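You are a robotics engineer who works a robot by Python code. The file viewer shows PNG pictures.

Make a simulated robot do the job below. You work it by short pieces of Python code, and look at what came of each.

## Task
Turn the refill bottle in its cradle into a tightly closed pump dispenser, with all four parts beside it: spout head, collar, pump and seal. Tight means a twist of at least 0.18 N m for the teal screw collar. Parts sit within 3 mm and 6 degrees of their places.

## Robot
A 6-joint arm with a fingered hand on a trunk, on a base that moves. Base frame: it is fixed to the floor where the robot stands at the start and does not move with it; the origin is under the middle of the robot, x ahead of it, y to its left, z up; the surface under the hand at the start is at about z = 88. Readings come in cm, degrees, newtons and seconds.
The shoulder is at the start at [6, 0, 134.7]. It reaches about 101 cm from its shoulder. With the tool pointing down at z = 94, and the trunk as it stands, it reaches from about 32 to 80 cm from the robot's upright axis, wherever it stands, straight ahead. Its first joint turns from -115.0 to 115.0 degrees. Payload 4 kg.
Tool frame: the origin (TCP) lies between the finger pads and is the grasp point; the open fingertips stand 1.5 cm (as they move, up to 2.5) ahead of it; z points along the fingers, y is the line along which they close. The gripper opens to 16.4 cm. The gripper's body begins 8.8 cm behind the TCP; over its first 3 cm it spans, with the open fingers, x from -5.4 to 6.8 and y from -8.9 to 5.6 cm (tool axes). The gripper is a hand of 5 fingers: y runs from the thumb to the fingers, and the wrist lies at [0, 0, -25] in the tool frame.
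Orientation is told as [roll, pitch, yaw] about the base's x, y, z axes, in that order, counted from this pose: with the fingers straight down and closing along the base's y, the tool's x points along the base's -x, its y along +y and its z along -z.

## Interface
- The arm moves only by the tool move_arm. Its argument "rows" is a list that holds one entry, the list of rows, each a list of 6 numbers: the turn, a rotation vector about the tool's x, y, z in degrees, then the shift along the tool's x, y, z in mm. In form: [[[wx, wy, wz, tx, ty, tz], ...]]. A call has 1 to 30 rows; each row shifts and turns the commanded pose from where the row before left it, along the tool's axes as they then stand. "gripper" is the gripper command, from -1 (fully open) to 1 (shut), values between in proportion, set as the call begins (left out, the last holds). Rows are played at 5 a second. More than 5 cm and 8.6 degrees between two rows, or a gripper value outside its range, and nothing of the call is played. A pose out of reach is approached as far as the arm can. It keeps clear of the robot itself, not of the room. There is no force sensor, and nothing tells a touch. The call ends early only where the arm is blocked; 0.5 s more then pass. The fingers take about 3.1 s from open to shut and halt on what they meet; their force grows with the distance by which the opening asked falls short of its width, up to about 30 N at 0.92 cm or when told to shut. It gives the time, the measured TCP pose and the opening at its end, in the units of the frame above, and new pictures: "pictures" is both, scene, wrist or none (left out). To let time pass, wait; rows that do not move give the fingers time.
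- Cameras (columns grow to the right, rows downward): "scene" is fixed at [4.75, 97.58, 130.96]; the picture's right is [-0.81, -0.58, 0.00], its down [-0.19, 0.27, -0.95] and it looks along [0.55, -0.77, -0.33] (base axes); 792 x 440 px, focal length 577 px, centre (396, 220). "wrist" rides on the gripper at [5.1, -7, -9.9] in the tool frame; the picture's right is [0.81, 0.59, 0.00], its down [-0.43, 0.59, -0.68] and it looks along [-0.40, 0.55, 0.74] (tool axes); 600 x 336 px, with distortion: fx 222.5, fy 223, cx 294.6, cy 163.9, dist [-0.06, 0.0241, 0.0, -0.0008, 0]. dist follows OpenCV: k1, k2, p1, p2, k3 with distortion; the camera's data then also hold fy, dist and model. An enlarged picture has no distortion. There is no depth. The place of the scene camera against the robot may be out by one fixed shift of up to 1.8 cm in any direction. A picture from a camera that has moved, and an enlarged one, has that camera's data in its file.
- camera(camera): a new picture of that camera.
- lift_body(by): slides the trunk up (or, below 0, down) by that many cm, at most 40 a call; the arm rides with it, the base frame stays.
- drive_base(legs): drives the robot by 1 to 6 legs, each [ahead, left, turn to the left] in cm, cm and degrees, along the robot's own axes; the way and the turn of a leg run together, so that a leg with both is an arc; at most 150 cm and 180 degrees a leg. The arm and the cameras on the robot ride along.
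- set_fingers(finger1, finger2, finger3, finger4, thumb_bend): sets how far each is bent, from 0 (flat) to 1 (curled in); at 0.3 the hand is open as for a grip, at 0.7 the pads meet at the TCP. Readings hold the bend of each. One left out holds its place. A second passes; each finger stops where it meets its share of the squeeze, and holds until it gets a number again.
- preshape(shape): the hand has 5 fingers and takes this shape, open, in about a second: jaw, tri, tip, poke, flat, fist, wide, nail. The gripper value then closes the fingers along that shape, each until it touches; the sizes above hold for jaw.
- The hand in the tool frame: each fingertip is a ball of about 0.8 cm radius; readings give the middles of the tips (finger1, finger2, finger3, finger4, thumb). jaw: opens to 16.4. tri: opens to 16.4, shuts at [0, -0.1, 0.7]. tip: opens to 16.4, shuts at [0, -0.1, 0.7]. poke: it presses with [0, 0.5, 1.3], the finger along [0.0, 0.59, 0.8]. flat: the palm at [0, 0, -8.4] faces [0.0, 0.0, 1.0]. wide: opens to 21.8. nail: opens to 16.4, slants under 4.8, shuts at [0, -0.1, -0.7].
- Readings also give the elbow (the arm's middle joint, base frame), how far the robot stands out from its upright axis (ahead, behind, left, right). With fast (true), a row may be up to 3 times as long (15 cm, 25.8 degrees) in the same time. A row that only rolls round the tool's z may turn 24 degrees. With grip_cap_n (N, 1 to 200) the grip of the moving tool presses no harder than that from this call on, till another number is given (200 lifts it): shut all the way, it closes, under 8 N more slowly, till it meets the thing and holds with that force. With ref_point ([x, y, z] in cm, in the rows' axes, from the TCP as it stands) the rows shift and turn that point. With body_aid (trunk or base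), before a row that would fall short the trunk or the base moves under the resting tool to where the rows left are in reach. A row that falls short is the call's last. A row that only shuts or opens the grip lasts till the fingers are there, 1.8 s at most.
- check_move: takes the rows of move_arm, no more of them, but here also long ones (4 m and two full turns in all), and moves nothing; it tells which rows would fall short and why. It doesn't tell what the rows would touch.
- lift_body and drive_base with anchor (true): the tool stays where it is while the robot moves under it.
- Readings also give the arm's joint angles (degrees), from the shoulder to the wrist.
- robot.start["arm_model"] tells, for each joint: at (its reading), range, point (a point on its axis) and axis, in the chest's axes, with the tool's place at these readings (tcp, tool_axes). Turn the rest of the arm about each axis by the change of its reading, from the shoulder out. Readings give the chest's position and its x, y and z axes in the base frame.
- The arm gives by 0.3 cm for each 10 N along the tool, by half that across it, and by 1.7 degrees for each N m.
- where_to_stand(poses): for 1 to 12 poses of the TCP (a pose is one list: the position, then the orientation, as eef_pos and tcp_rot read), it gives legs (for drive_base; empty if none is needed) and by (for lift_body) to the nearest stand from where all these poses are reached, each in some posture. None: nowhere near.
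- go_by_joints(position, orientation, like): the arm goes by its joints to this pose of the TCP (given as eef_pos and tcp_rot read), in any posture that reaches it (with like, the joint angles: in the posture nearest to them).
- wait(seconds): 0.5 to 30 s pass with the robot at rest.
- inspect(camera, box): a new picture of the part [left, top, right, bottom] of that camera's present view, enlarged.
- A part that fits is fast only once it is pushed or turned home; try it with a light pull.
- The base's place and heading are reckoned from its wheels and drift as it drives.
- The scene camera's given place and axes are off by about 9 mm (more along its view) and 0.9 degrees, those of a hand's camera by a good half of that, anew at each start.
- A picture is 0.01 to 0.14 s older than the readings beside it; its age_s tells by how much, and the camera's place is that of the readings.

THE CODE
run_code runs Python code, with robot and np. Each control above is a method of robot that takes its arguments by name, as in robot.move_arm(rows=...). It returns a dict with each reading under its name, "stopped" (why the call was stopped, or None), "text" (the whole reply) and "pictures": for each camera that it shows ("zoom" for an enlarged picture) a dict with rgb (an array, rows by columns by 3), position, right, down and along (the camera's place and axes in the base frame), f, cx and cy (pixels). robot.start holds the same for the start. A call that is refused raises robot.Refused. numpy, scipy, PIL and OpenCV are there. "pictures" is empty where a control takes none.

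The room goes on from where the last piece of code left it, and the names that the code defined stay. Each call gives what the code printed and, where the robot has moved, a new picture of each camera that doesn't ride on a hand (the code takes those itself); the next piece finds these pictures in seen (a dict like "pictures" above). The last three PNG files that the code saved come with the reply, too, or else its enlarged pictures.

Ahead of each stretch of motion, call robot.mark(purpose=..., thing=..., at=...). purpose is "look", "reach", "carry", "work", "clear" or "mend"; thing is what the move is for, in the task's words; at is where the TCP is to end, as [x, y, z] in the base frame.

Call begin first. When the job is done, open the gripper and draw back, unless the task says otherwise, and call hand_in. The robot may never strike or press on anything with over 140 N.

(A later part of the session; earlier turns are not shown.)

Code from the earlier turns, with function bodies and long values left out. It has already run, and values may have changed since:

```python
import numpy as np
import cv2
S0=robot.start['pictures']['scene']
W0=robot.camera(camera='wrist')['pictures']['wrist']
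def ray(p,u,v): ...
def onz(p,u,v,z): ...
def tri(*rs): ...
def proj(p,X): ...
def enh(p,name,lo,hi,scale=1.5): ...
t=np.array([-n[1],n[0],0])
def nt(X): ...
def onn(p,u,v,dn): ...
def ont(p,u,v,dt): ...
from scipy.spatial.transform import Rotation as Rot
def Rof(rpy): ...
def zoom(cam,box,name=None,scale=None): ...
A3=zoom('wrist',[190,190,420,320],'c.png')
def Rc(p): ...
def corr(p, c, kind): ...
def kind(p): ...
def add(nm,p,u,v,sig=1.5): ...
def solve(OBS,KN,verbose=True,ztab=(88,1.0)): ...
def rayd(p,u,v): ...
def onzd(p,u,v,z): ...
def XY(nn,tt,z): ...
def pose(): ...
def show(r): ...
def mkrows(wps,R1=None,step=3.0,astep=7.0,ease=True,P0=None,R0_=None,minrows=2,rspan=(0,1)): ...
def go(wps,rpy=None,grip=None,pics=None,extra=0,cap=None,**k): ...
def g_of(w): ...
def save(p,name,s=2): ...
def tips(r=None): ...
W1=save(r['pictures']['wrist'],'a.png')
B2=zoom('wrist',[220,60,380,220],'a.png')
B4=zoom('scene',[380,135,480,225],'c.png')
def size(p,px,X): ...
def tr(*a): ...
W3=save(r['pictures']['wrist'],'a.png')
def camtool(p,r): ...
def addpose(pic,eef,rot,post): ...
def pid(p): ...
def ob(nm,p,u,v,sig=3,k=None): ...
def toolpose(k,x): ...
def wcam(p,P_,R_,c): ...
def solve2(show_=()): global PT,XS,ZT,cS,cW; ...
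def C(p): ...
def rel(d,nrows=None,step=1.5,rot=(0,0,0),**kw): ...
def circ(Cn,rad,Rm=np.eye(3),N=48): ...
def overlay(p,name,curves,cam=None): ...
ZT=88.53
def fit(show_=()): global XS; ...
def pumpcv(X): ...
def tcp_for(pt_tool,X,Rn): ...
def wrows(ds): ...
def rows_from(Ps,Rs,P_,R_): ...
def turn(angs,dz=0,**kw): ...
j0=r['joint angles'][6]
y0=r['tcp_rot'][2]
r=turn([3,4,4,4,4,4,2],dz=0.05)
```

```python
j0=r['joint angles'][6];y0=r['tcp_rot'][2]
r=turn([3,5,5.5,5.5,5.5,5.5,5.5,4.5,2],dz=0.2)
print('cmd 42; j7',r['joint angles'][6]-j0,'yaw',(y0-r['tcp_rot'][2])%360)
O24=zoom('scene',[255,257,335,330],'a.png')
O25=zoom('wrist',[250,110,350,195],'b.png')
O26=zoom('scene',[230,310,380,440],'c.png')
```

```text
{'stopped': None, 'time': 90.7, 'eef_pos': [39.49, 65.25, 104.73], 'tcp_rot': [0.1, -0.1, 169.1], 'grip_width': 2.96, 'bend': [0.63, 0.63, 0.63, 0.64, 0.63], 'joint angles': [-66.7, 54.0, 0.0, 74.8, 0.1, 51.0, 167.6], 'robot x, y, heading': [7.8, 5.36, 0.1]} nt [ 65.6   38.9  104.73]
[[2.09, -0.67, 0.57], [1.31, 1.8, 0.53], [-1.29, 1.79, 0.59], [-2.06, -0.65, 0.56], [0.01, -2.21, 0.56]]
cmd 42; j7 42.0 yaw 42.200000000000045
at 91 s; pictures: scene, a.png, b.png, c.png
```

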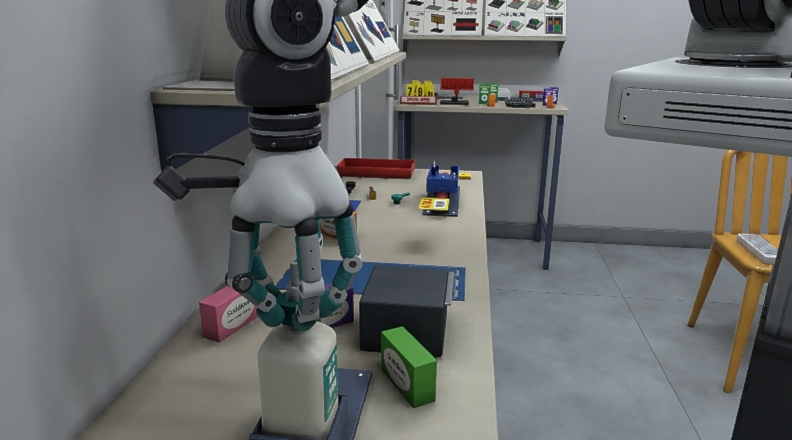

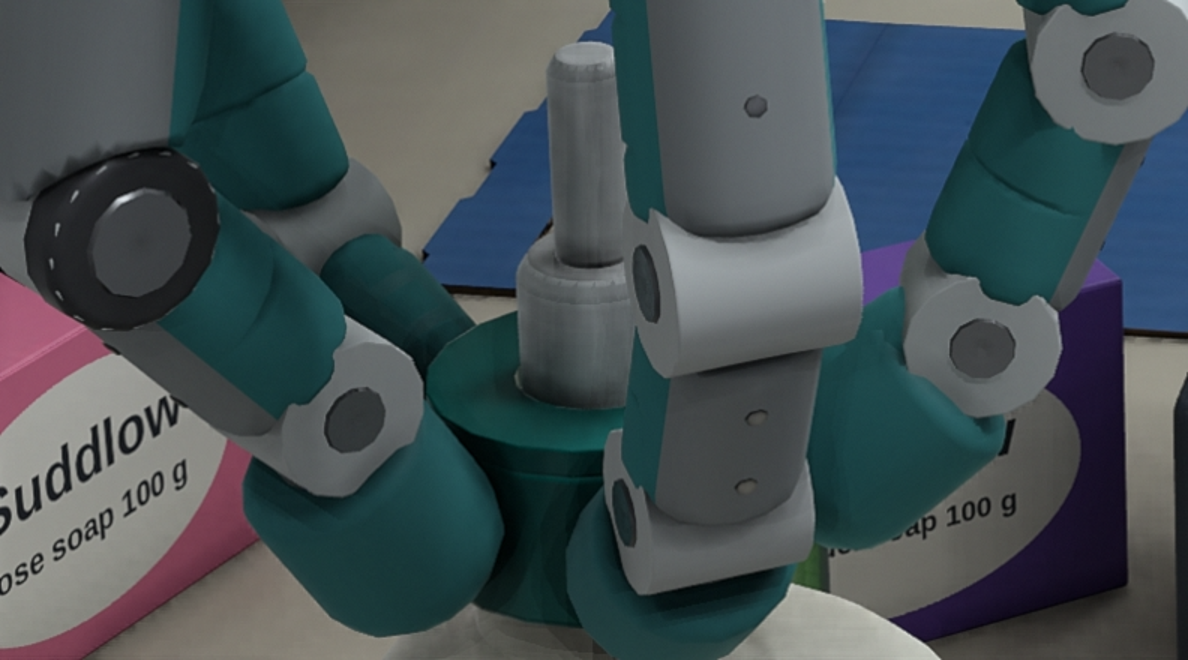

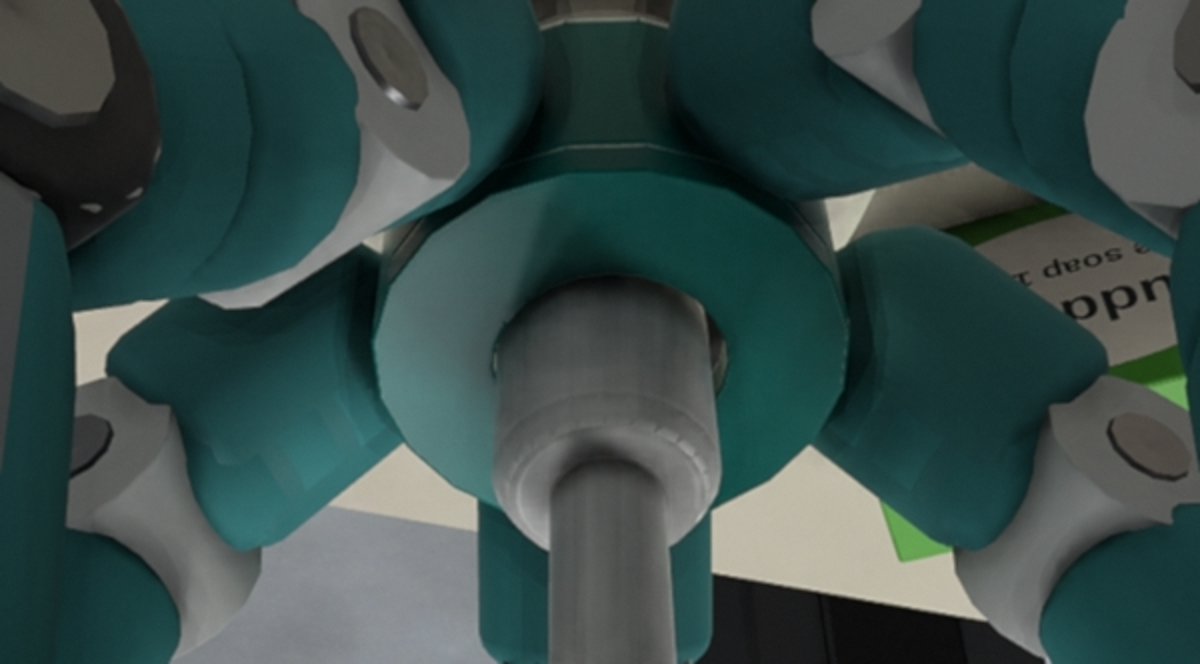

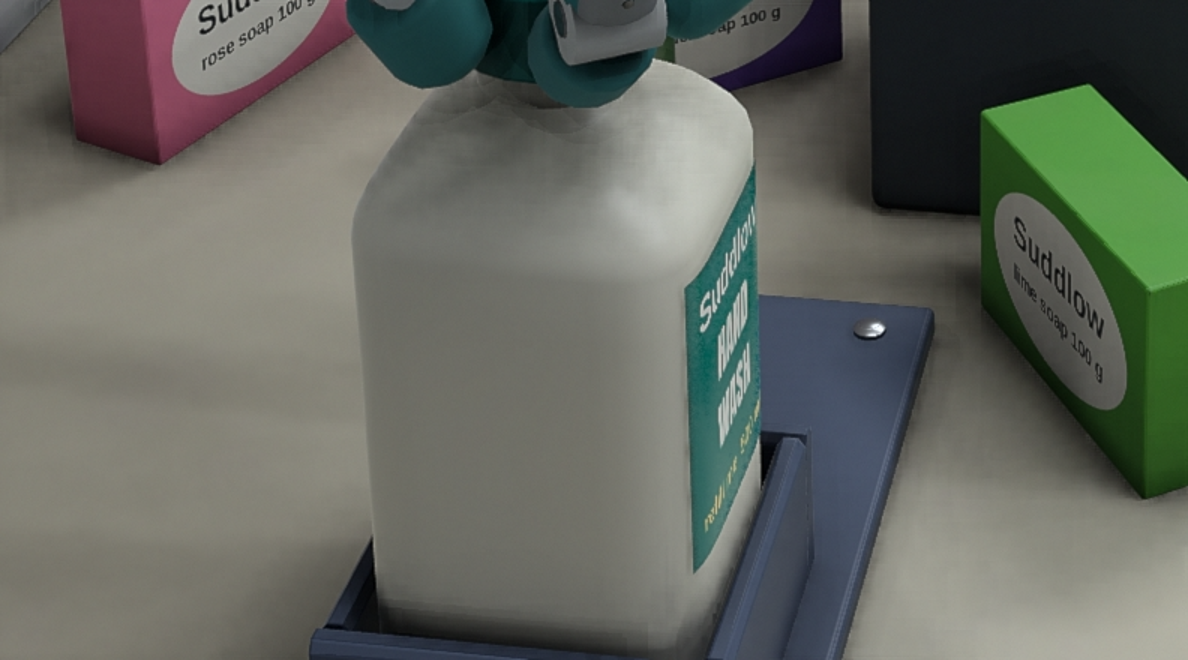

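```python
r=show(robot.move_arm(rows=[[[0]*6,[0]*6,[0]*6]+[[0,0,-a,0,0,0] for a in [10,20]+[23]*4+[22,14,6]]],gripper=g_of(4.6)))
O27=zoom('scene',[255,257,335,330],'a.png')
r=show(robot.move_arm(rows=[[[0]*6]],gripper=1,grip_cap_n=14,pictures='wrist'));print(r['fingertips'])
O28=zoom('wrist',[250,110,350,195],'b.png')
O29=zoom('wrist',[220,10,380,110],'c.png')
```

```text
{'stopped': None, 'time': 94.3, 'eef_pos': [39.46, 65.23, 104.77], 'tcp_rot': [-0.1, 0.1, -27.0], 'grip_width': 4.72, 'bend': [0.59, 0.59, 0.59, 0.59, 0.59], 'joint angles': [-66.7, 54.0, 0.0, 74.8, 0.4, 51.1, 3.4], 'robot x, y, heading': [7.8, 5.36, 0.1]} nt [ 65.57  38.89 104.77]
{'stopped': None, 'time': 95.6, 'eef_pos': [39.52, 65.21, 104.75], 'tcp_rot': [0.3, 0.0, -26.8], 'grip_width': 2.91, 'bend': [0.63, 0.62, 0.63, 0.63, 0.63], 'joint angles': [-66.7, 53.8, 0.0, 75.2, 0.0, 50.6, 3.6], 'robot x, y, heading': [7.8, 5.36, 0.1]} nt [ 65.61  38.85 104.75]
[[2.21, -0.69, 0.63], [1.33, 1.86, 0.63], [-1.29, 1.93, 0.71], [-2.16, -0.73, 0.76], [-0.02, -2.3, 0.75]]
at 96 s; pictures: scene, a.png, b.png, c.png
```

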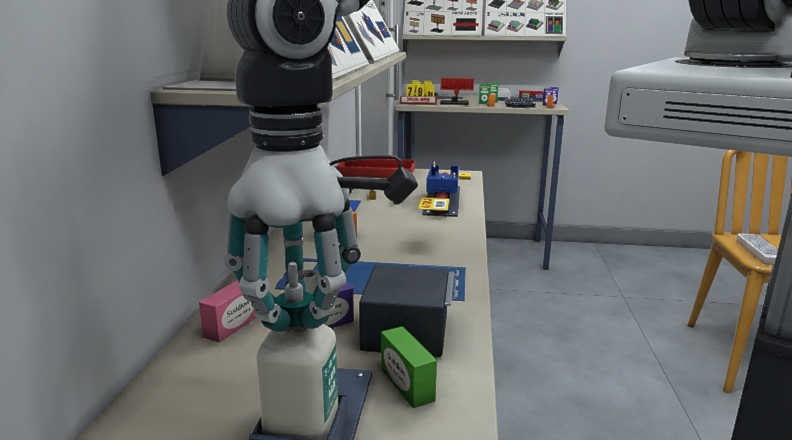

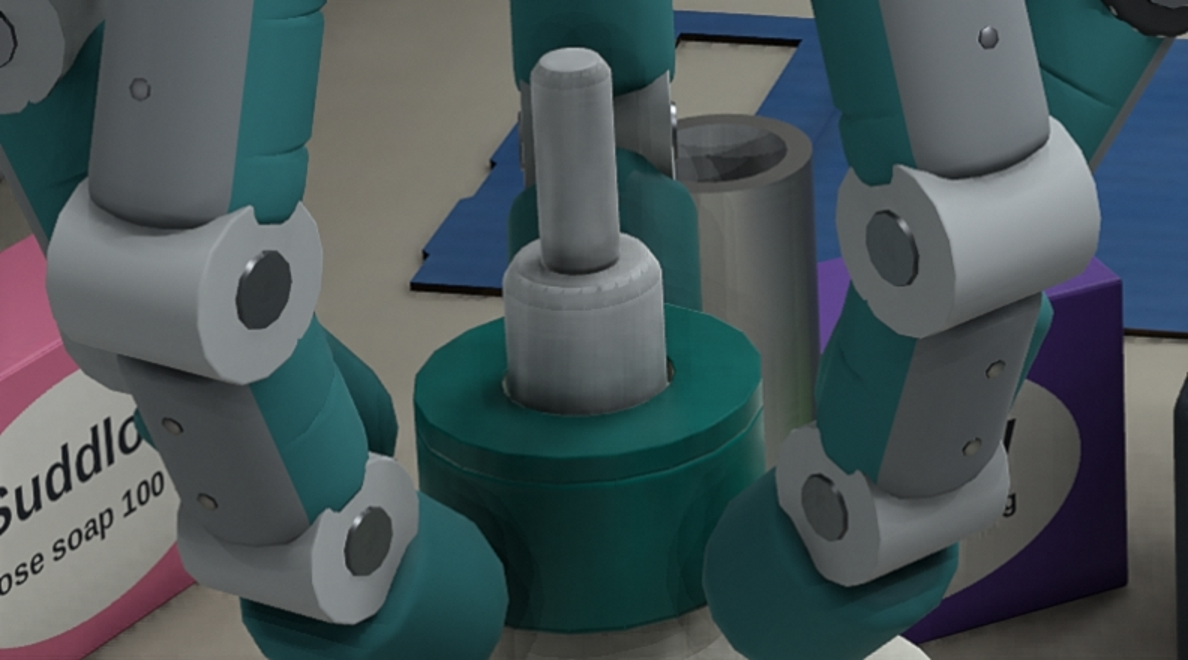

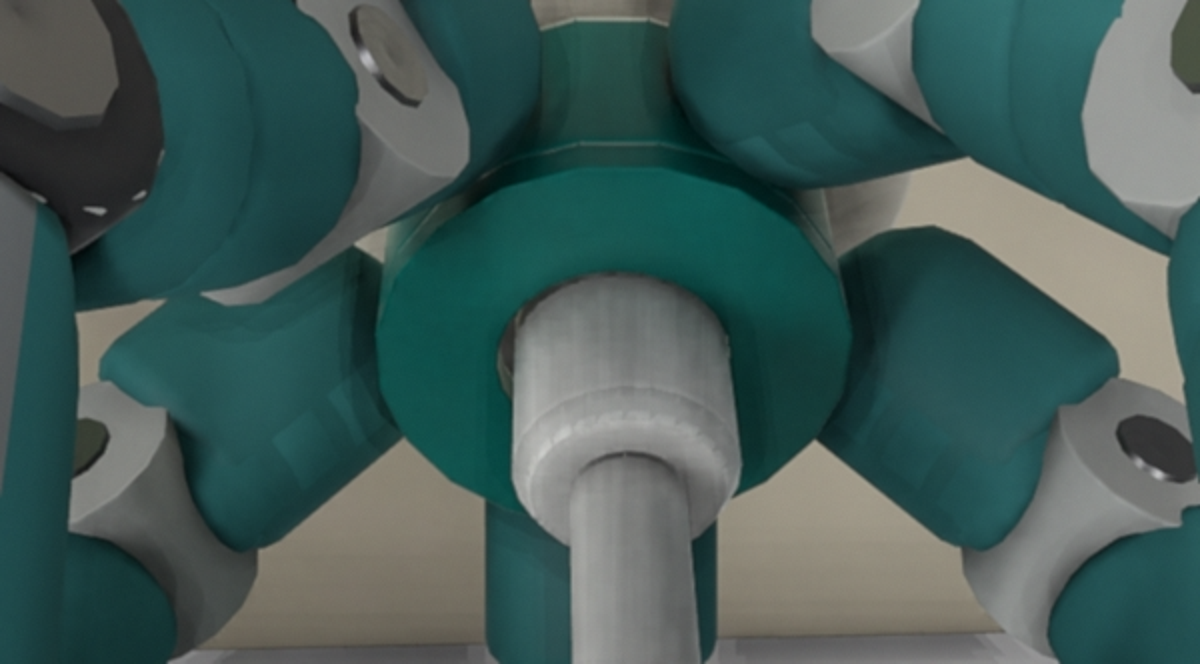

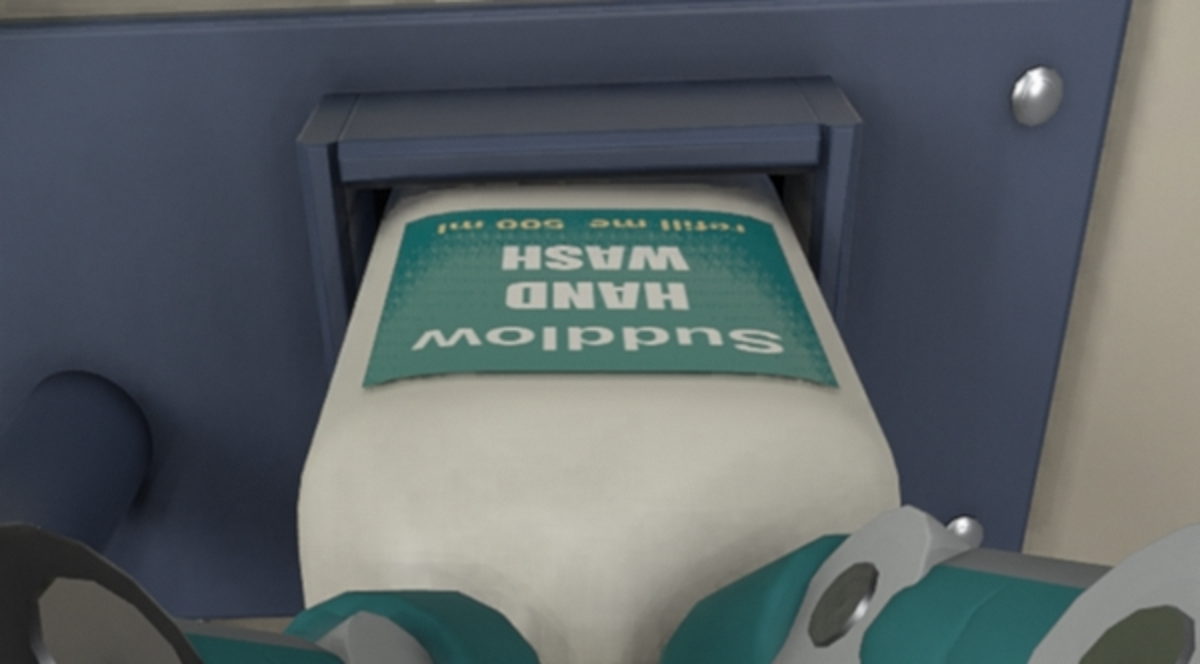

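```python
j0=r['joint angles'][6];y0=r['tcp_rot'][2]
r=turn([3,5,6,6,6,6,6,5,2],dz=0.06)
print('cmd 45; j7',r['joint angles'][6]-j0,'yaw',(y0-r['tcp_rot'][2])%360)
O30=zoom('scene',[255,257,335,330],'a.png')
O31=zoom('wrist',[250,110,350,195],'b.png')
O32=zoom('scene',[230,310,380,440],'c.png')
```

```text
{'stopped': None, 'time': 97.9, 'eef_pos': [39.46, 65.35, 104.79], 'tcp_rot': [0.0, 0.2, -71.8], 'grip_width': 2.86, 'bend': [0.63, 0.63, 0.63, 0.64, 0.63], 'joint angles': [-66.7, 54.0, 0.0, 74.9, 0.1, 50.9, 48.5], 'robot x, y, heading': [7.8, 5.36, 0.1]} nt [ 65.63  39.   104.79]
[[2.15, -0.63, 0.64], [1.33, 1.86, 0.63], [-1.29, 1.93, 0.71], [-2.07, -0.6, 0.57], [-0.02, -2.08, 0.59]]
cmd 45; j7 44.9 yaw 45.0
at 98 s; pictures: scene, a.png, b.png, c.png
```

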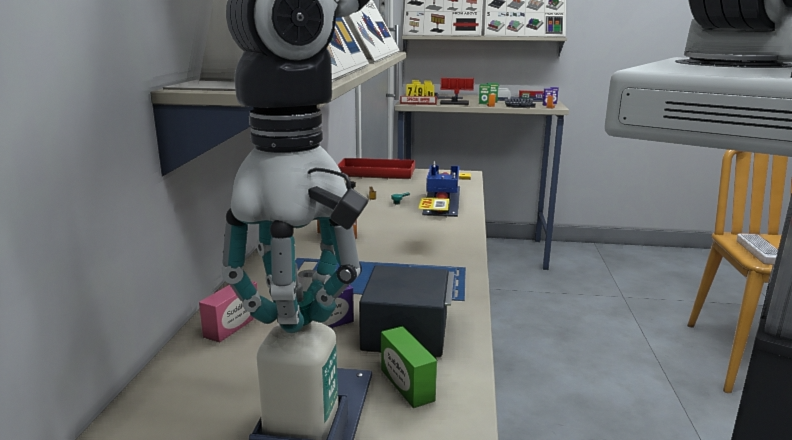

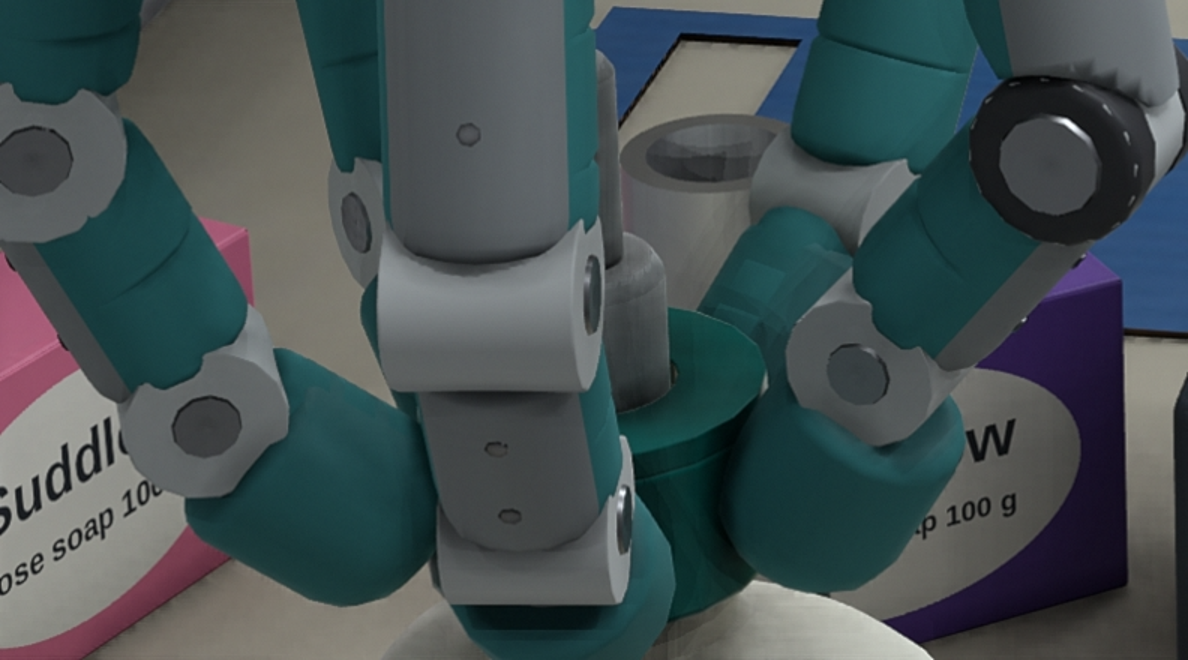

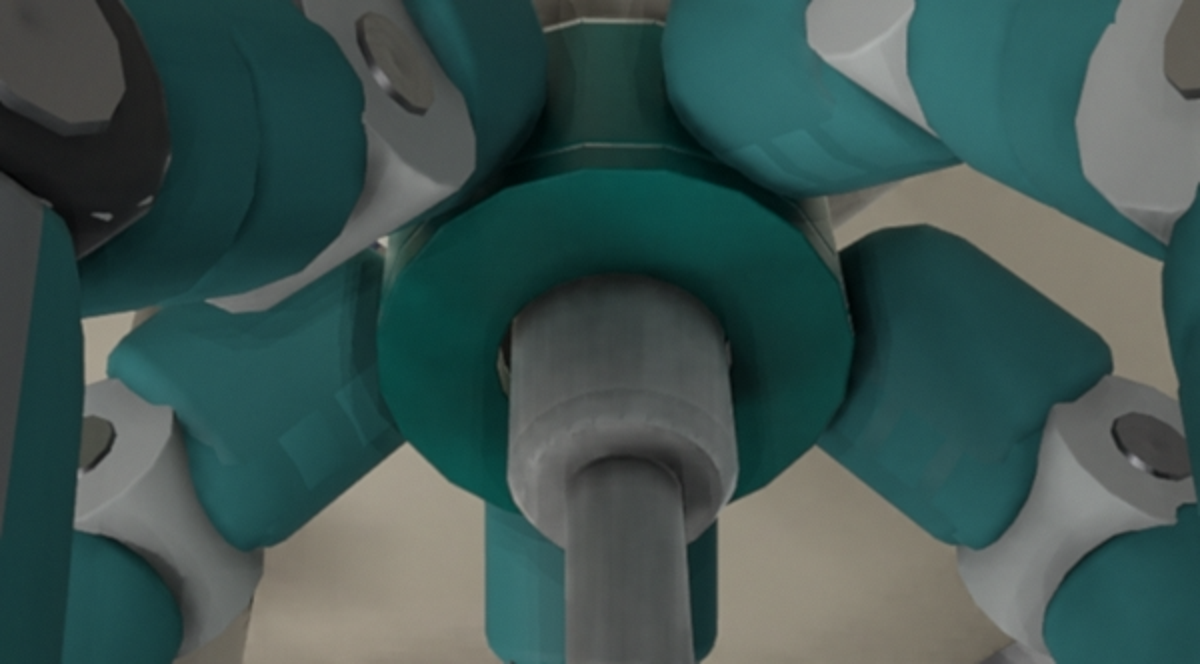

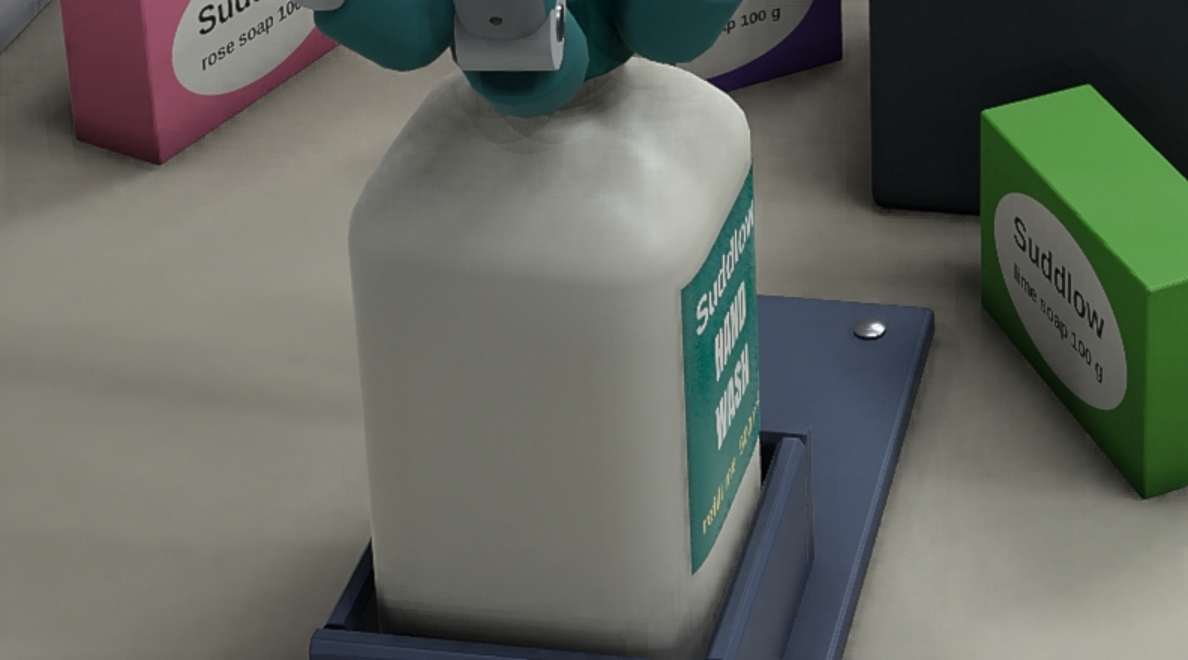

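```python
j0=r['joint angles'][6];y0=r['tcp_rot'][2]
r=turn([3,5,5.5,5.5,5,3],dz=0.02)
print('cmd 27; j7',r['joint angles'][6]-j0,'yaw',(y0-r['tcp_rot'][2])%360)
O33=zoom('scene',[255,257,335,330],'a.png')
O34=zoom('wrist',[250,110,350,195],'b.png')
O35=zoom('scene',[230,310,380,440],'c.png')
```

```text
{'stopped': None, 'time': 100.1, 'eef_pos': [39.48, 65.4, 104.77], 'tcp_rot': [0.1, -0.2, -98.6], 'grip_width': 2.83, 'bend': [0.63, 0.63, 0.63, 0.64, 0.63], 'joint angles': [-66.7, 54.1, 0.0, 74.7, -0.1, 51.0, 75.5], 'robot x, y, heading': [7.8, 5.36, 0.1]} nt [ 65.67  39.03 104.77]
[[2.15, -0.63, 0.64], [1.35, 1.79, 0.66], [-1.18, 1.89, 0.54], [-2.07, -0.6, 0.57], [0.03, -2.1, 0.67]]
cmd 27; j7 27.0 yaw 26.799999999999997
at 100 s; pictures: scene, a.png, b.png, c.png
```

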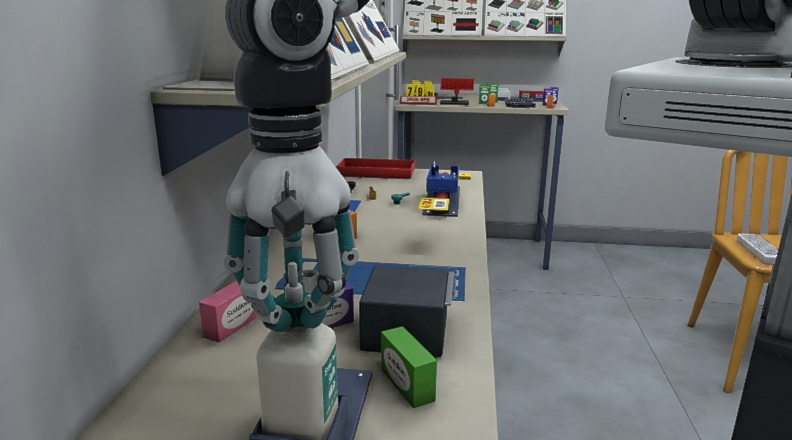

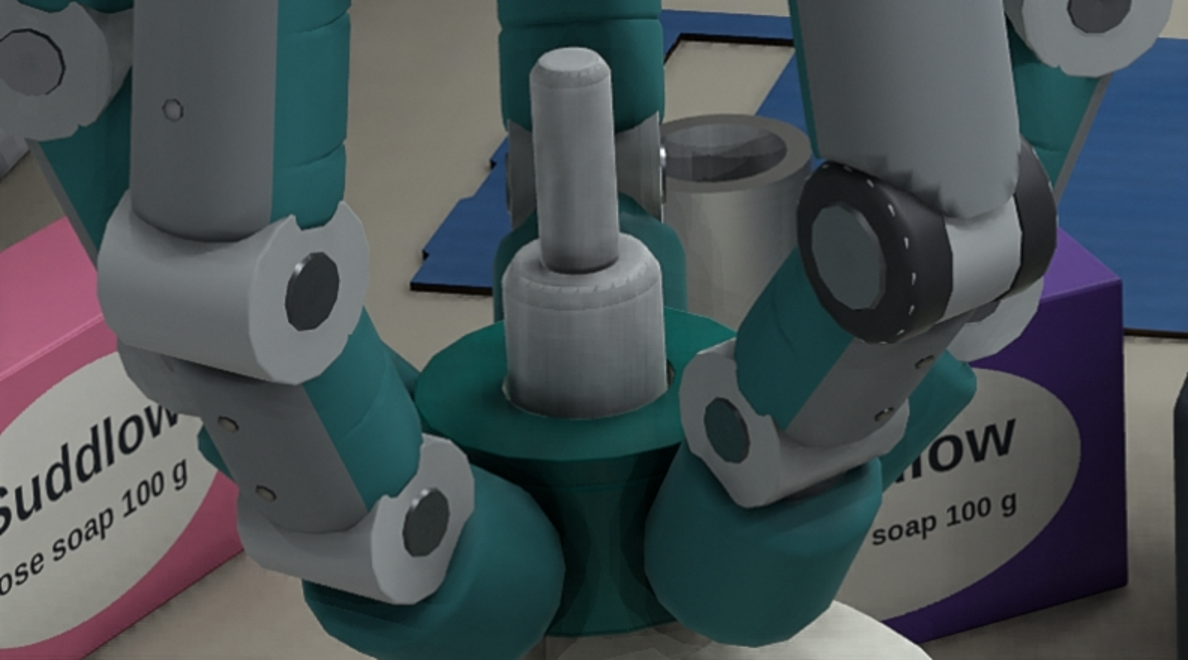

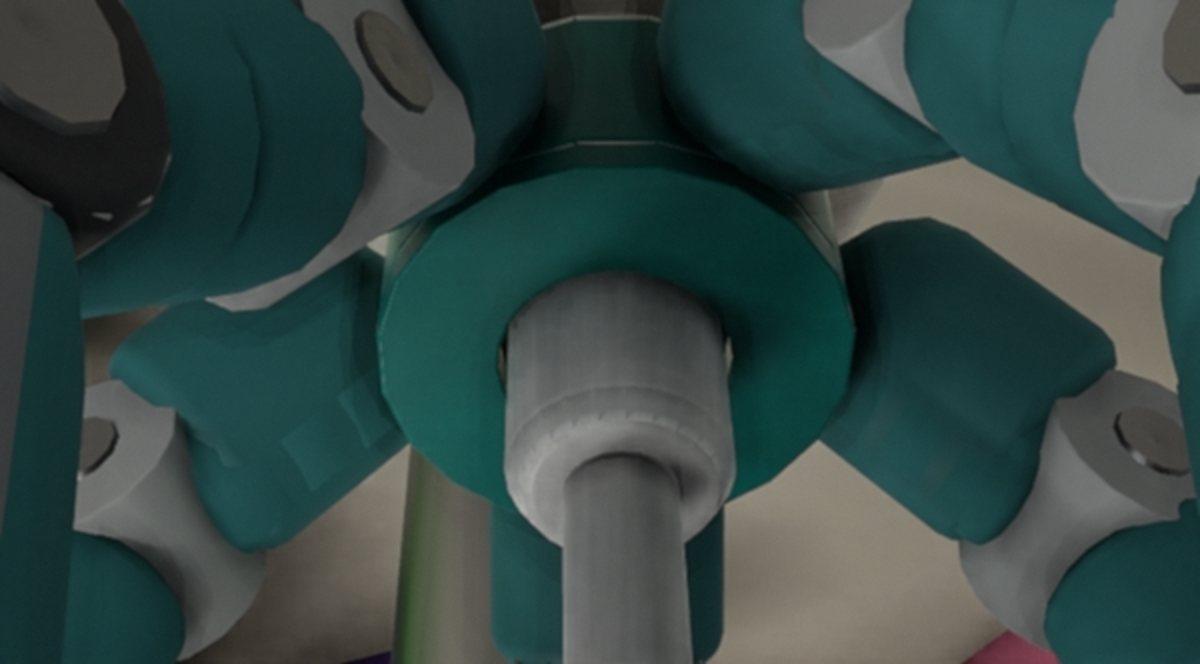

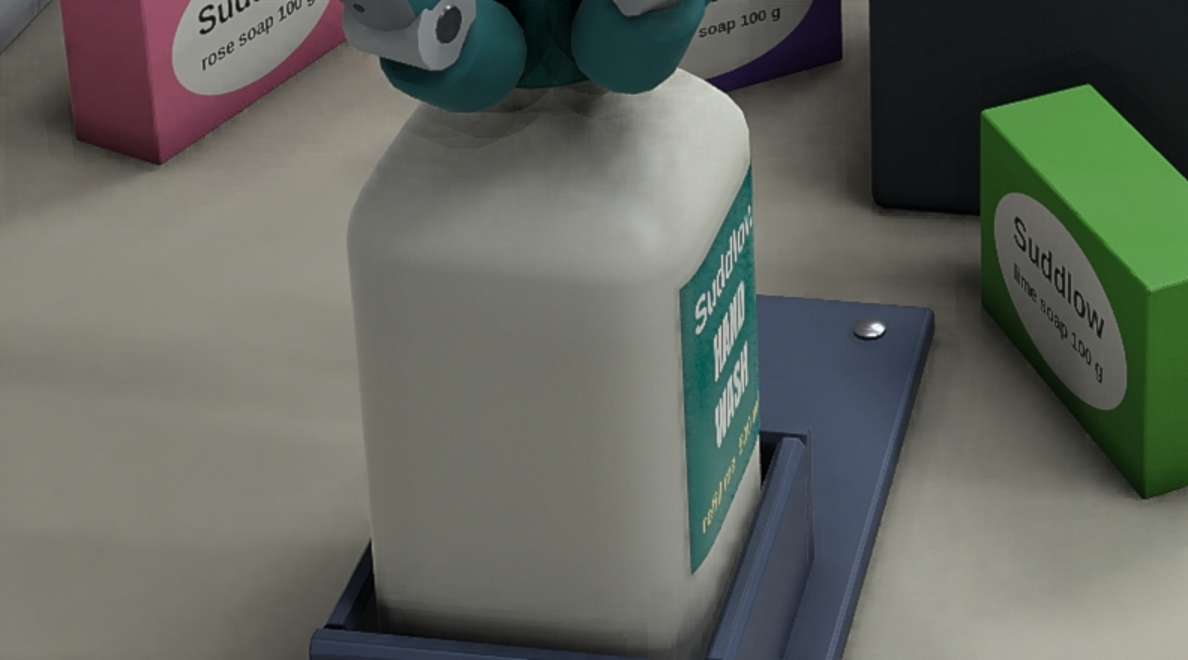

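```python
j0=r['joint angles'][6];y0=r['tcp_rot'][2]
r=turn([3,5,5.5,5.5,5,3],dz=0.02)
print('cmd 27; j7',r['joint angles'][6]-j0,'yaw',(y0-r['tcp_rot'][2])%360)
O36=zoom('scene',[255,257,335,330],'a.png')
O37=zoom('wrist',[250,110,350,195],'b.png')
O38=zoom('scene',[230,310,380,440],'c.png')
```

```text
{'stopped': None, 'time': 101.8, 'eef_pos': [39.41, 65.4, 104.77], 'tcp_rot': [0.1, 0.2, -124.8], 'grip_width': 2.84, 'bend': [0.63, 0.62, 0.63, 0.64, 0.63], 'joint angles': [-66.8, 54.0, 0.0, 74.9, 0.0, 50.7, 101.6], 'robot x, y, heading': [7.8, 5.36, 0.1]} nt [ 65.61  39.07 104.77]
[[2.24, -0.79, 0.56], [1.58, 1.85, 0.62], [-1.06, 1.99, 0.6], [-2.03, -0.51, 0.6], [0.06, -2.14, 0.57]]
cmd 27; j7 26.099999999999994 yaw 26.200000000000003
at 102 s; pictures: scene, a.png, b.png, c.png
```

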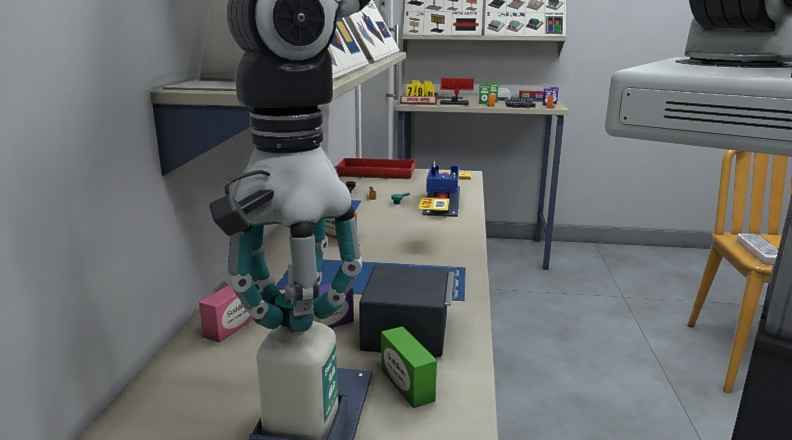

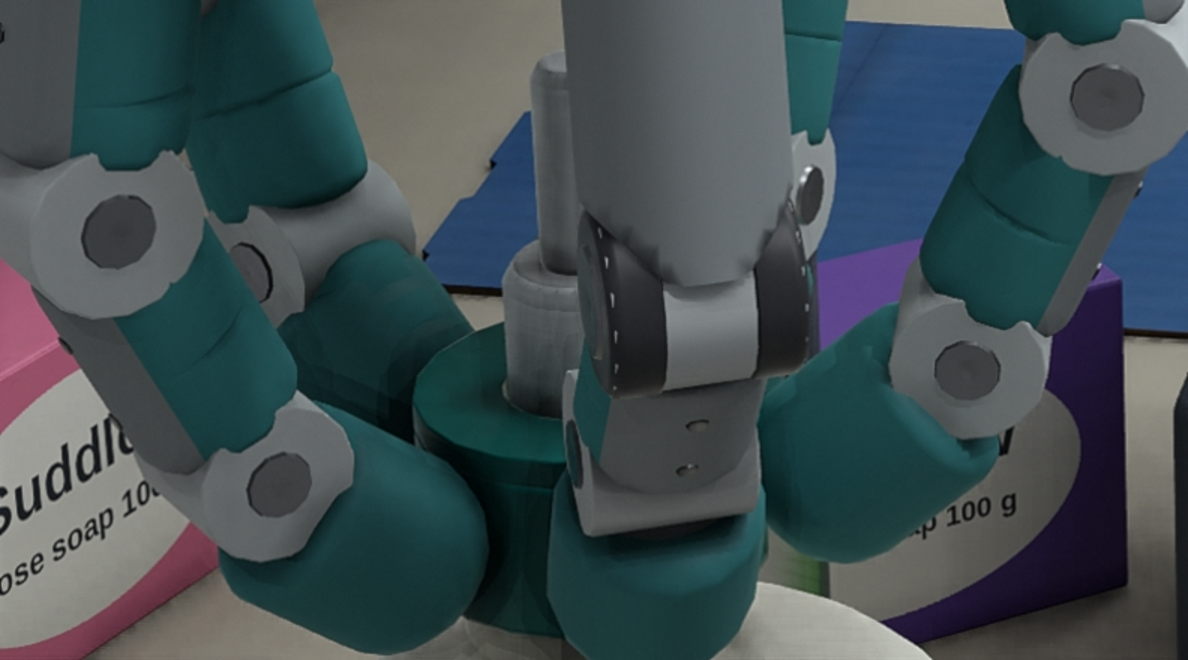

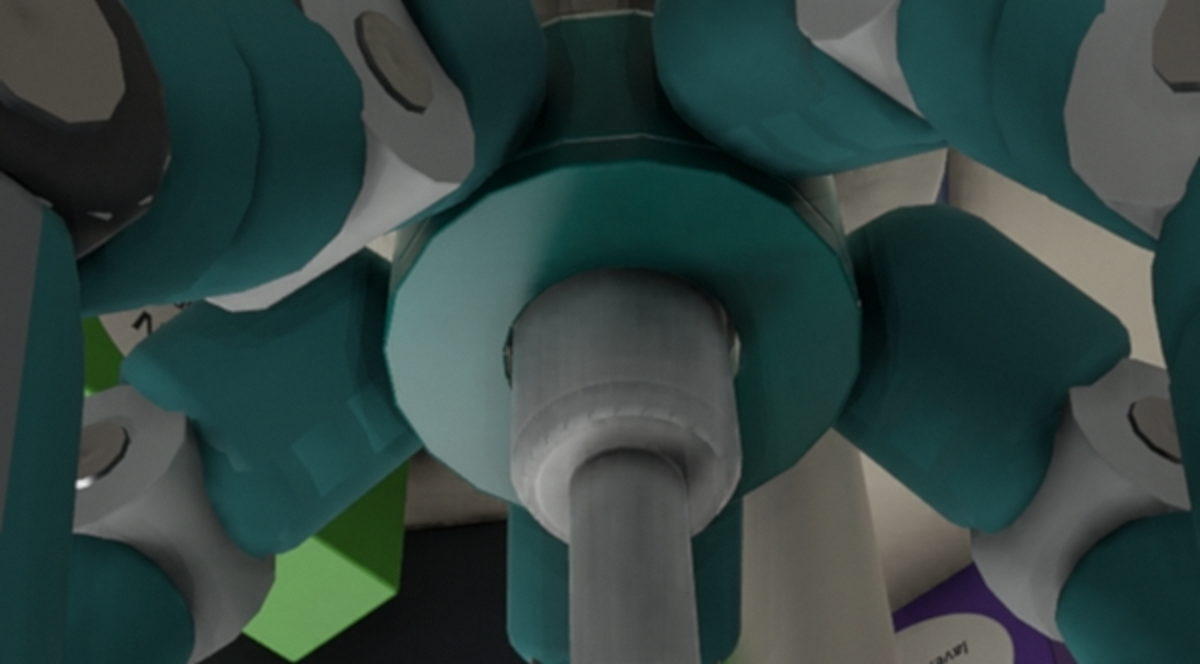

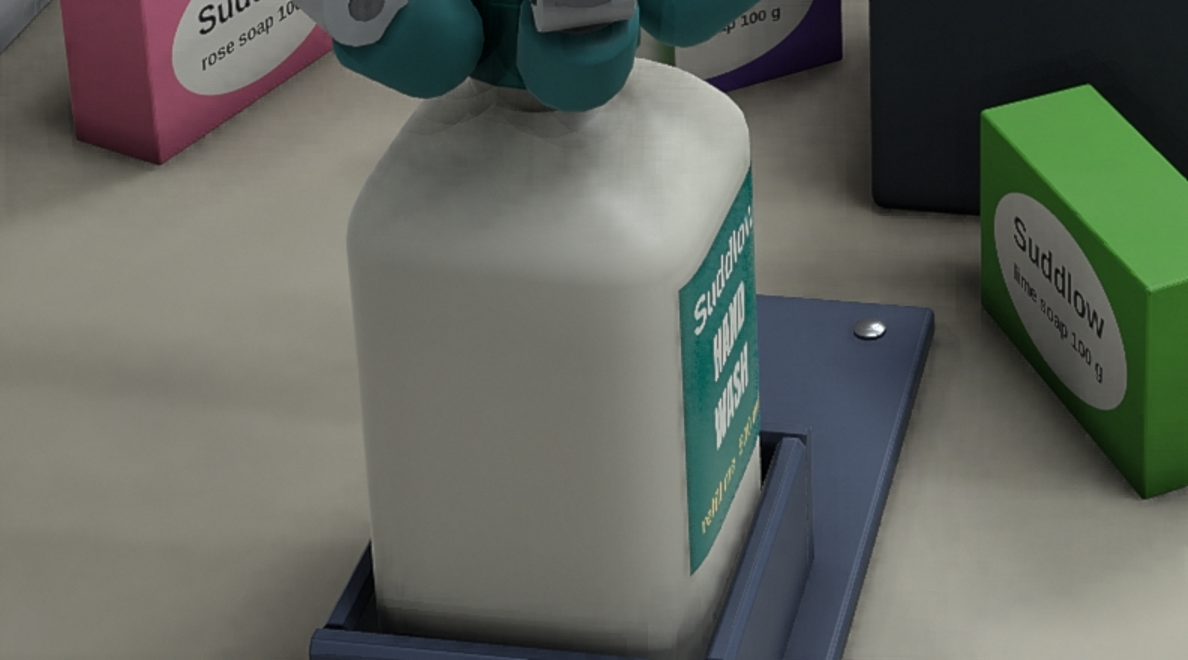

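```python
robot.mark(purpose='clear',thing='collar',at=[39.4,65.4,112])
j0=r['joint angles'][6];y0=r['tcp_rot'][2]
Wb=r['pictures']['wrist']
r=show(robot.move_arm(rows=[[[0]*6]],gripper=g_of(4.8),pictures='wrist'))
print('spring back j7',r['joint angles'][6]-j0,'yaw',(y0-r['tcp_rot'][2]))
Wa=r['pictures']['wrist']
print(Rot.from_matrix(Rc(Wa)@Rc(Wb).T).as_rotvec(degrees=True))
# the same turn, measured from the far background in the two wrist pictures
ga,gb=[cv2.cvtColor(w['rgb'],cv2.COLOR_RGB2GRAY) for w in (Wa,Wb)]
m=np.zeros_like(gb);m[:,:90]=255;m[:,510:]=255;m[:55,:]=255
p0=cv2.goodFeaturesToTrack(gb,60,0.03,6,mask=m);p1,ok,_=cv2.calcOpticalFlowPyrLK(gb,ga,p0,None)
q=dict(Wb);an=[]
for a_,b_ in zip(p0[ok[:,0]==1,0],p1[ok[:,0]==1,0]):
    A_=onz(q,*a_,88.4)-pose()[0];B_=onz(q,*b_,88.4)-pose()[0]
    if 12<np.linalg.norm(A_[:2])<80: an.append(np.degrees(np.arctan2(B_[1],B_[0])-np.arctan2(A_[1],A_[0])))
print(np.sort(an),np.median(an))
O39=zoom('scene',[255,257,335,330],'a.png')
O40=zoom('wrist',[250,110,350,195],'b.png')
```

```text
{'stopped': None, 'time': 103.2, 'eef_pos': [39.5, 65.39, 104.54], 'tcp_rot': [0.0, 0.1, -125.8], 'grip_width': 4.94, 'bend': [0.58, 0.58, 0.58, 0.58, 0.58], 'joint angles': [-66.7, 54.1, 0.0, 74.9, 0.0, 50.8, 102.6], 'robot x, y, heading': [7.8, 5.36, 0.1]} nt [ 65.68  39.02 104.54]
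spring back j7 1.0 yaw 1.0
[-0.08  0.03 -0.91]
[-1.55  0.38  0.53  0.9   0.91  0.91  0.92  0.93  0.93  0.93  0.95  0.97
  0.97  0.97] 0.9231506550696822
at 103 s; pictures: scene, a.png, b.png
```

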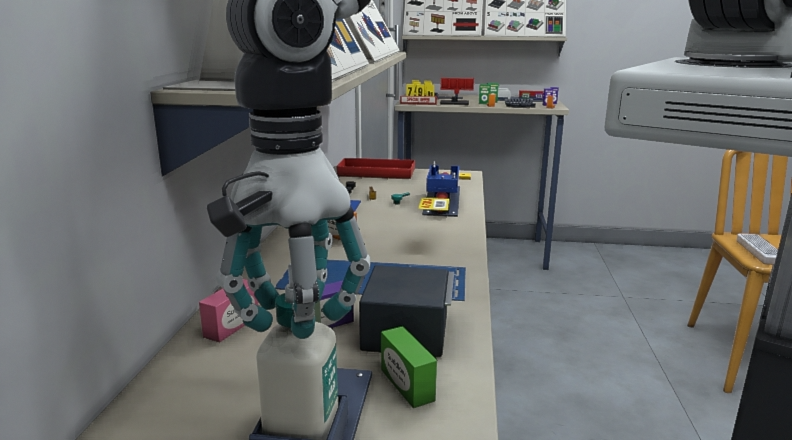

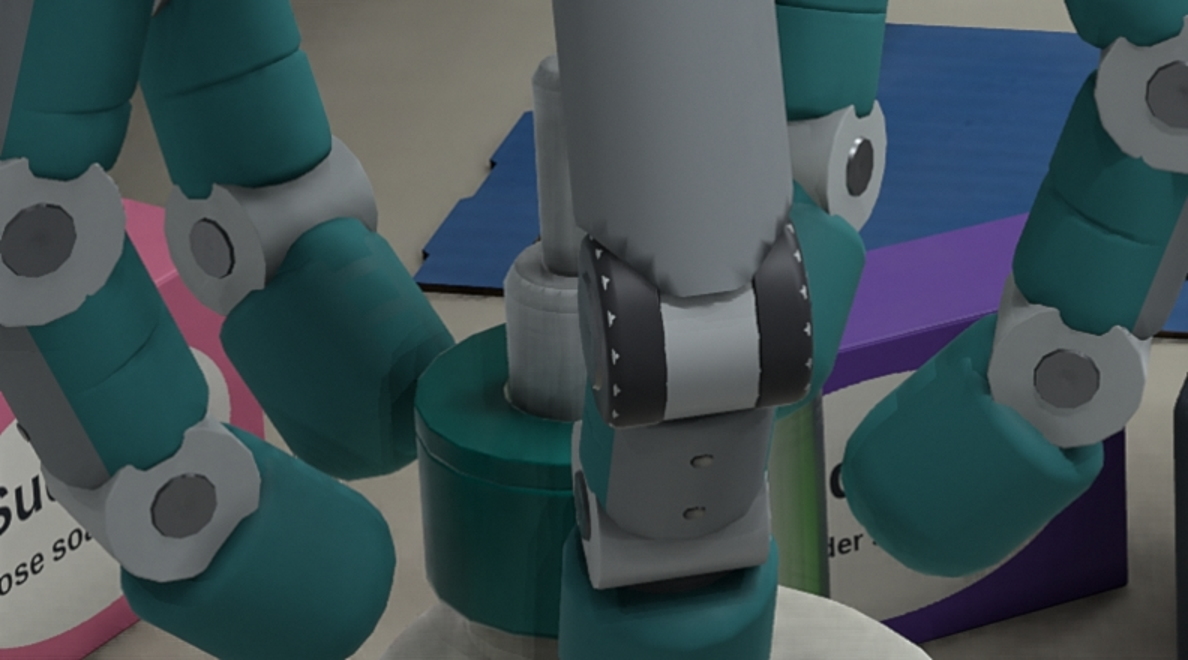

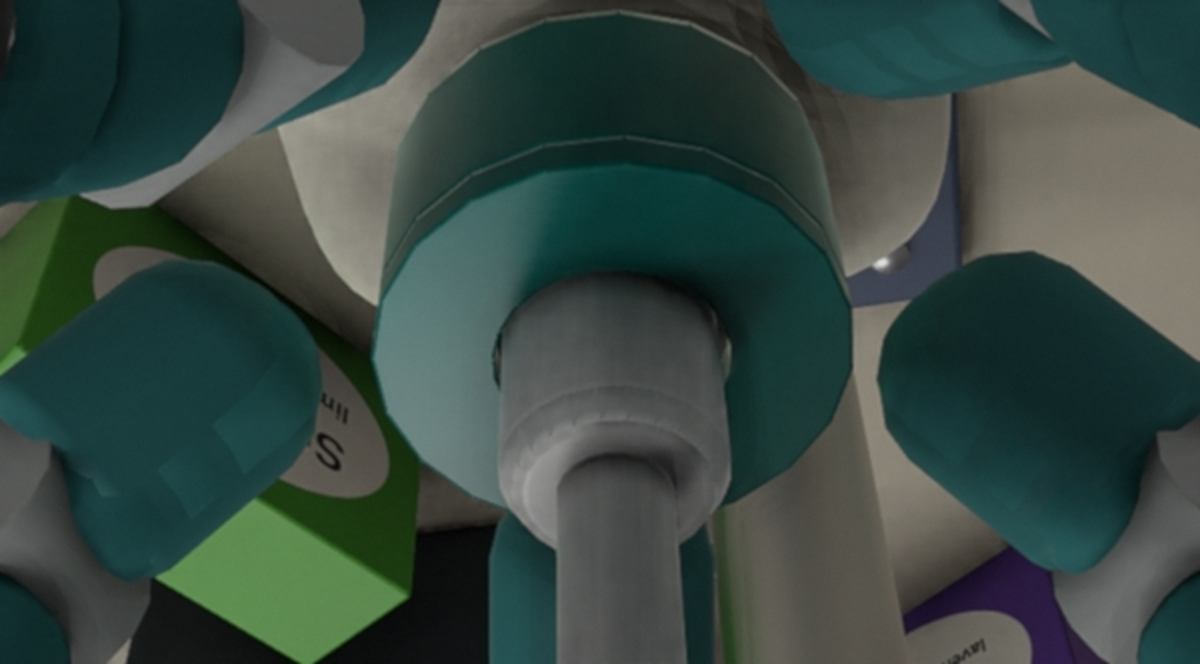

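```python
Q1=zoom('scene',[365,175,445,220],'a.png')
Hb=onzd(B4,351,502,ZT);print('head base',Hb,nt(Hb))
print('cap dia',size(B4,82,Hb),'socket',size(B4,51,Hb))
for z in (1.0,1.1,2.0,2.1,2.2): print(z,proj(C(B4),Hb+[0,0,z])*1.5)
print('in B2',proj(C(B2),Hb+[0,0,2.1])*2,'W3',proj(C(W3),Hb+[0,0,2.1])*2)
print('block',tr((B4,803,324),(W1,356,46),(W3,333,128)))
X=tr((B4,803,324),(W1,356,46),(W3,333,128))[0]
print('back corner',nt(ont(C(B4),570/1.5,319/1.5,X@t)),nt(ont(C(B4),567/1.5,413/1.5,X@t)))
print('screw back',tr((B4,625,197),(W1,124,232),(W3,243,354)),'screw front',tr((B4,770,279),(W1,291,101),(W3,284,197)))
print('amber',nt(onzd(B4,174,467,ZT)))
for z in (120.8,121,121.2): print(z,[nt(onzd(S0,*uv,z))[:2] for uv in [(320,95),(405,52)]],[nt(onzd(A3,*uv,z))[:2] for uv in [(150,316),(1060,492)]],[nt(onzd(W0,u/2,v/2,z))[:2] for u,v in [(0,422),(180,450)]])
```

```text
head base [79.81 -7.33 88.34] [ 66.91 -44.12  88.34]
cap dia 2.65281314078214 socket 1.6499203680474284
1.0 [351.28 472.46]
1.1 [351.31 469.49]
2.0 [351.56 442.77]
2.1 [351.58 439.79]
2.2 [351.61 436.82]
in B2 [221.28 353.57] W3 [485.02 323.86]
block (array([ 65.25, -10.72,  95.84]), array([ 52.47, -40.24,  95.84]), array([0.16, 0.44, 0.43]))
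back corner [ 59.69 -40.24  95.82] [ 59.7  -40.24  92.81]
screw back (array([ 76.96, -19.15,  96.51]), array([ 58.82, -53.2 ,  96.51]), array([0.15, 0.15, 0.09])) screw front (array([ 67.69, -12.75,  96.57]), array([ 53.67, -43.18,  96.57]), array([0.05, 0.05, 0.01]))
amber [ 73.21 -46.99  88.34]
120.8 [array([68.99, 15.  ]), array([ 70.1 , -83.85])] [array([ 69.3 , -22.12]), array([69.18,  5.96])] [array([ 69.49, -41.88]), array([ 68.92, -34.93])]
121 [array([68.57, 16.56]), array([ 69.66, -80.09])] [array([ 68.85, -22.16]), array([68.73,  5.44])] [array([ 69.03, -41.59]), array([ 68.48, -34.75])]
121.2 [array([68.15, 18.12]), array([ 69.22, -76.33])] [array([ 68.4, -22.2]), array([68.28,  4.93])] [array([ 68.58, -41.3 ]), array([ 68.03, -34.58])]
at 103 s; pictures: a.png
```

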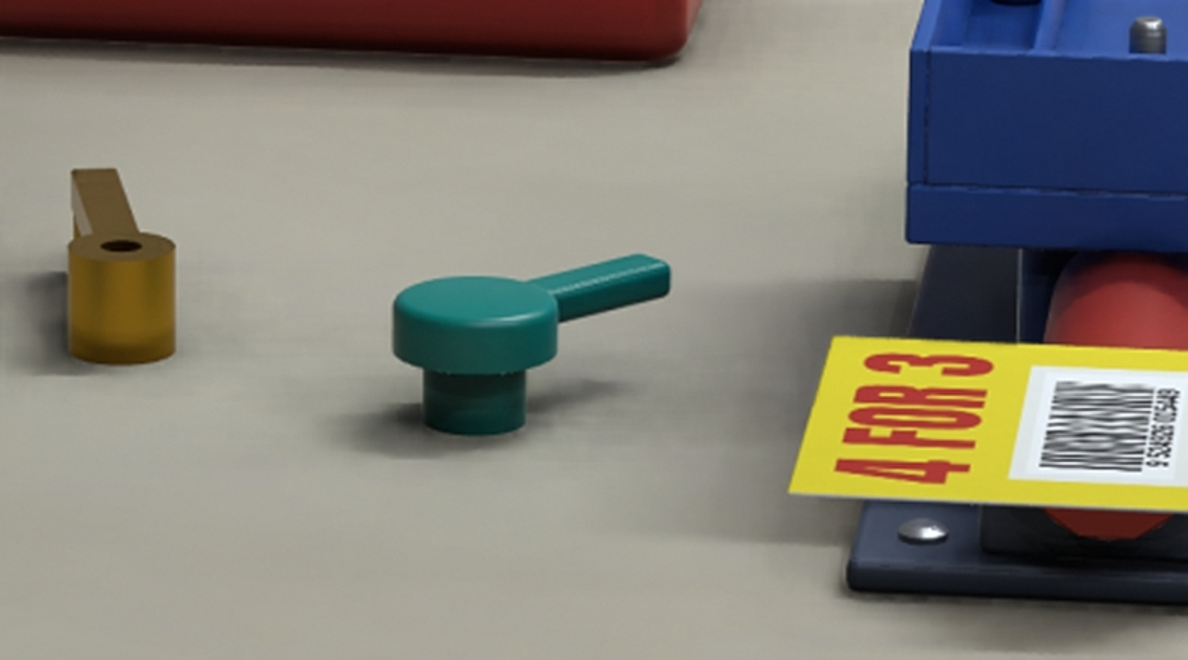

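```python
def Rt(yaw,th): return Rot.from_rotvec(-t*np.radians(th)).as_matrix()@Rof([0,0,yaw])
P_,R_=pose()
rows1=mkrows([P_+[0,0,4],XY(65.2,38.5,111.3),XY(64,37,112.8)],step=2.2)
r=show(robot.move_arm(rows=[rows1]))
U0=zoom('scene',[245,245,345,345],'c.png')
robot.mark(purpose='reach',thing='spout head',at=[79.8,-7.3,90.6])
wps=[XY(59.5,28,113),XY(57,5,110),XY(57.5,-20,105),XY(61,-37,101.5),XY(65.4,-44,99.7)]
rows=mkrows(wps,Rt(-120,7),step=4.1);print(len(rows))
ck=robot.check_move(rows=[rows])['text'];print(ck)
if 'every row is in reach' in ck:
    r=show(robot.move_arm(rows=[rows],gripper=g_of(3.2),pictures='wrist'))
    R13=r;W13=r['pictures']['wrist'];k13=addpose(W13,r['eef_pos'],r['tcp_rot'],1)
    save(W13,'a.png');U1=zoom('scene',[330,10,500,225],'b.png')
```

```text
{'stopped': None, 'time': 104.7, 'eef_pos': [38.9, 62.74, 112.83], 'tcp_rot': [0.0, 0.2, -125.8], 'grip_width': 4.94, 'bend': [0.58, 0.58, 0.58, 0.58, 0.58], 'joint angles': [-66.2, 42.7, 0.0, 82.3, 0.0, 54.7, 102.0], 'robot x, y, heading': [7.8, 5.36, 0.1]} nt [ 63.9   36.96 112.83]
29
every row is in reach
fingertips at the last pose, as now bent (base frame): [[79.1, -4.7, 99.3], [81.6, -7.6, 99.5], [79.8, -10.9, 99.0], [76.1, -10.1, 98.8], [75.7, -6.3, 99.0]]
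{'stopped': None, 'time': 111.4, 'eef_pos': [78.5, -7.99, 99.75], 'tcp_rot': [3.7, 5.7, -119.9], 'grip_width': 3.23, 'bend': [0.62, 0.62, 0.63, 0.62, 0.62], 'joint angles': [13.5, 57.6, 0.0, 76.8, 6.8, 40.5, 11.5], 'robot x, y, heading': [7.8, 5.36, 0.1]} nt [ 65.44 -44.08  99.75]
at 111 s; pictures: scene, c.png, a.png, b.png
```

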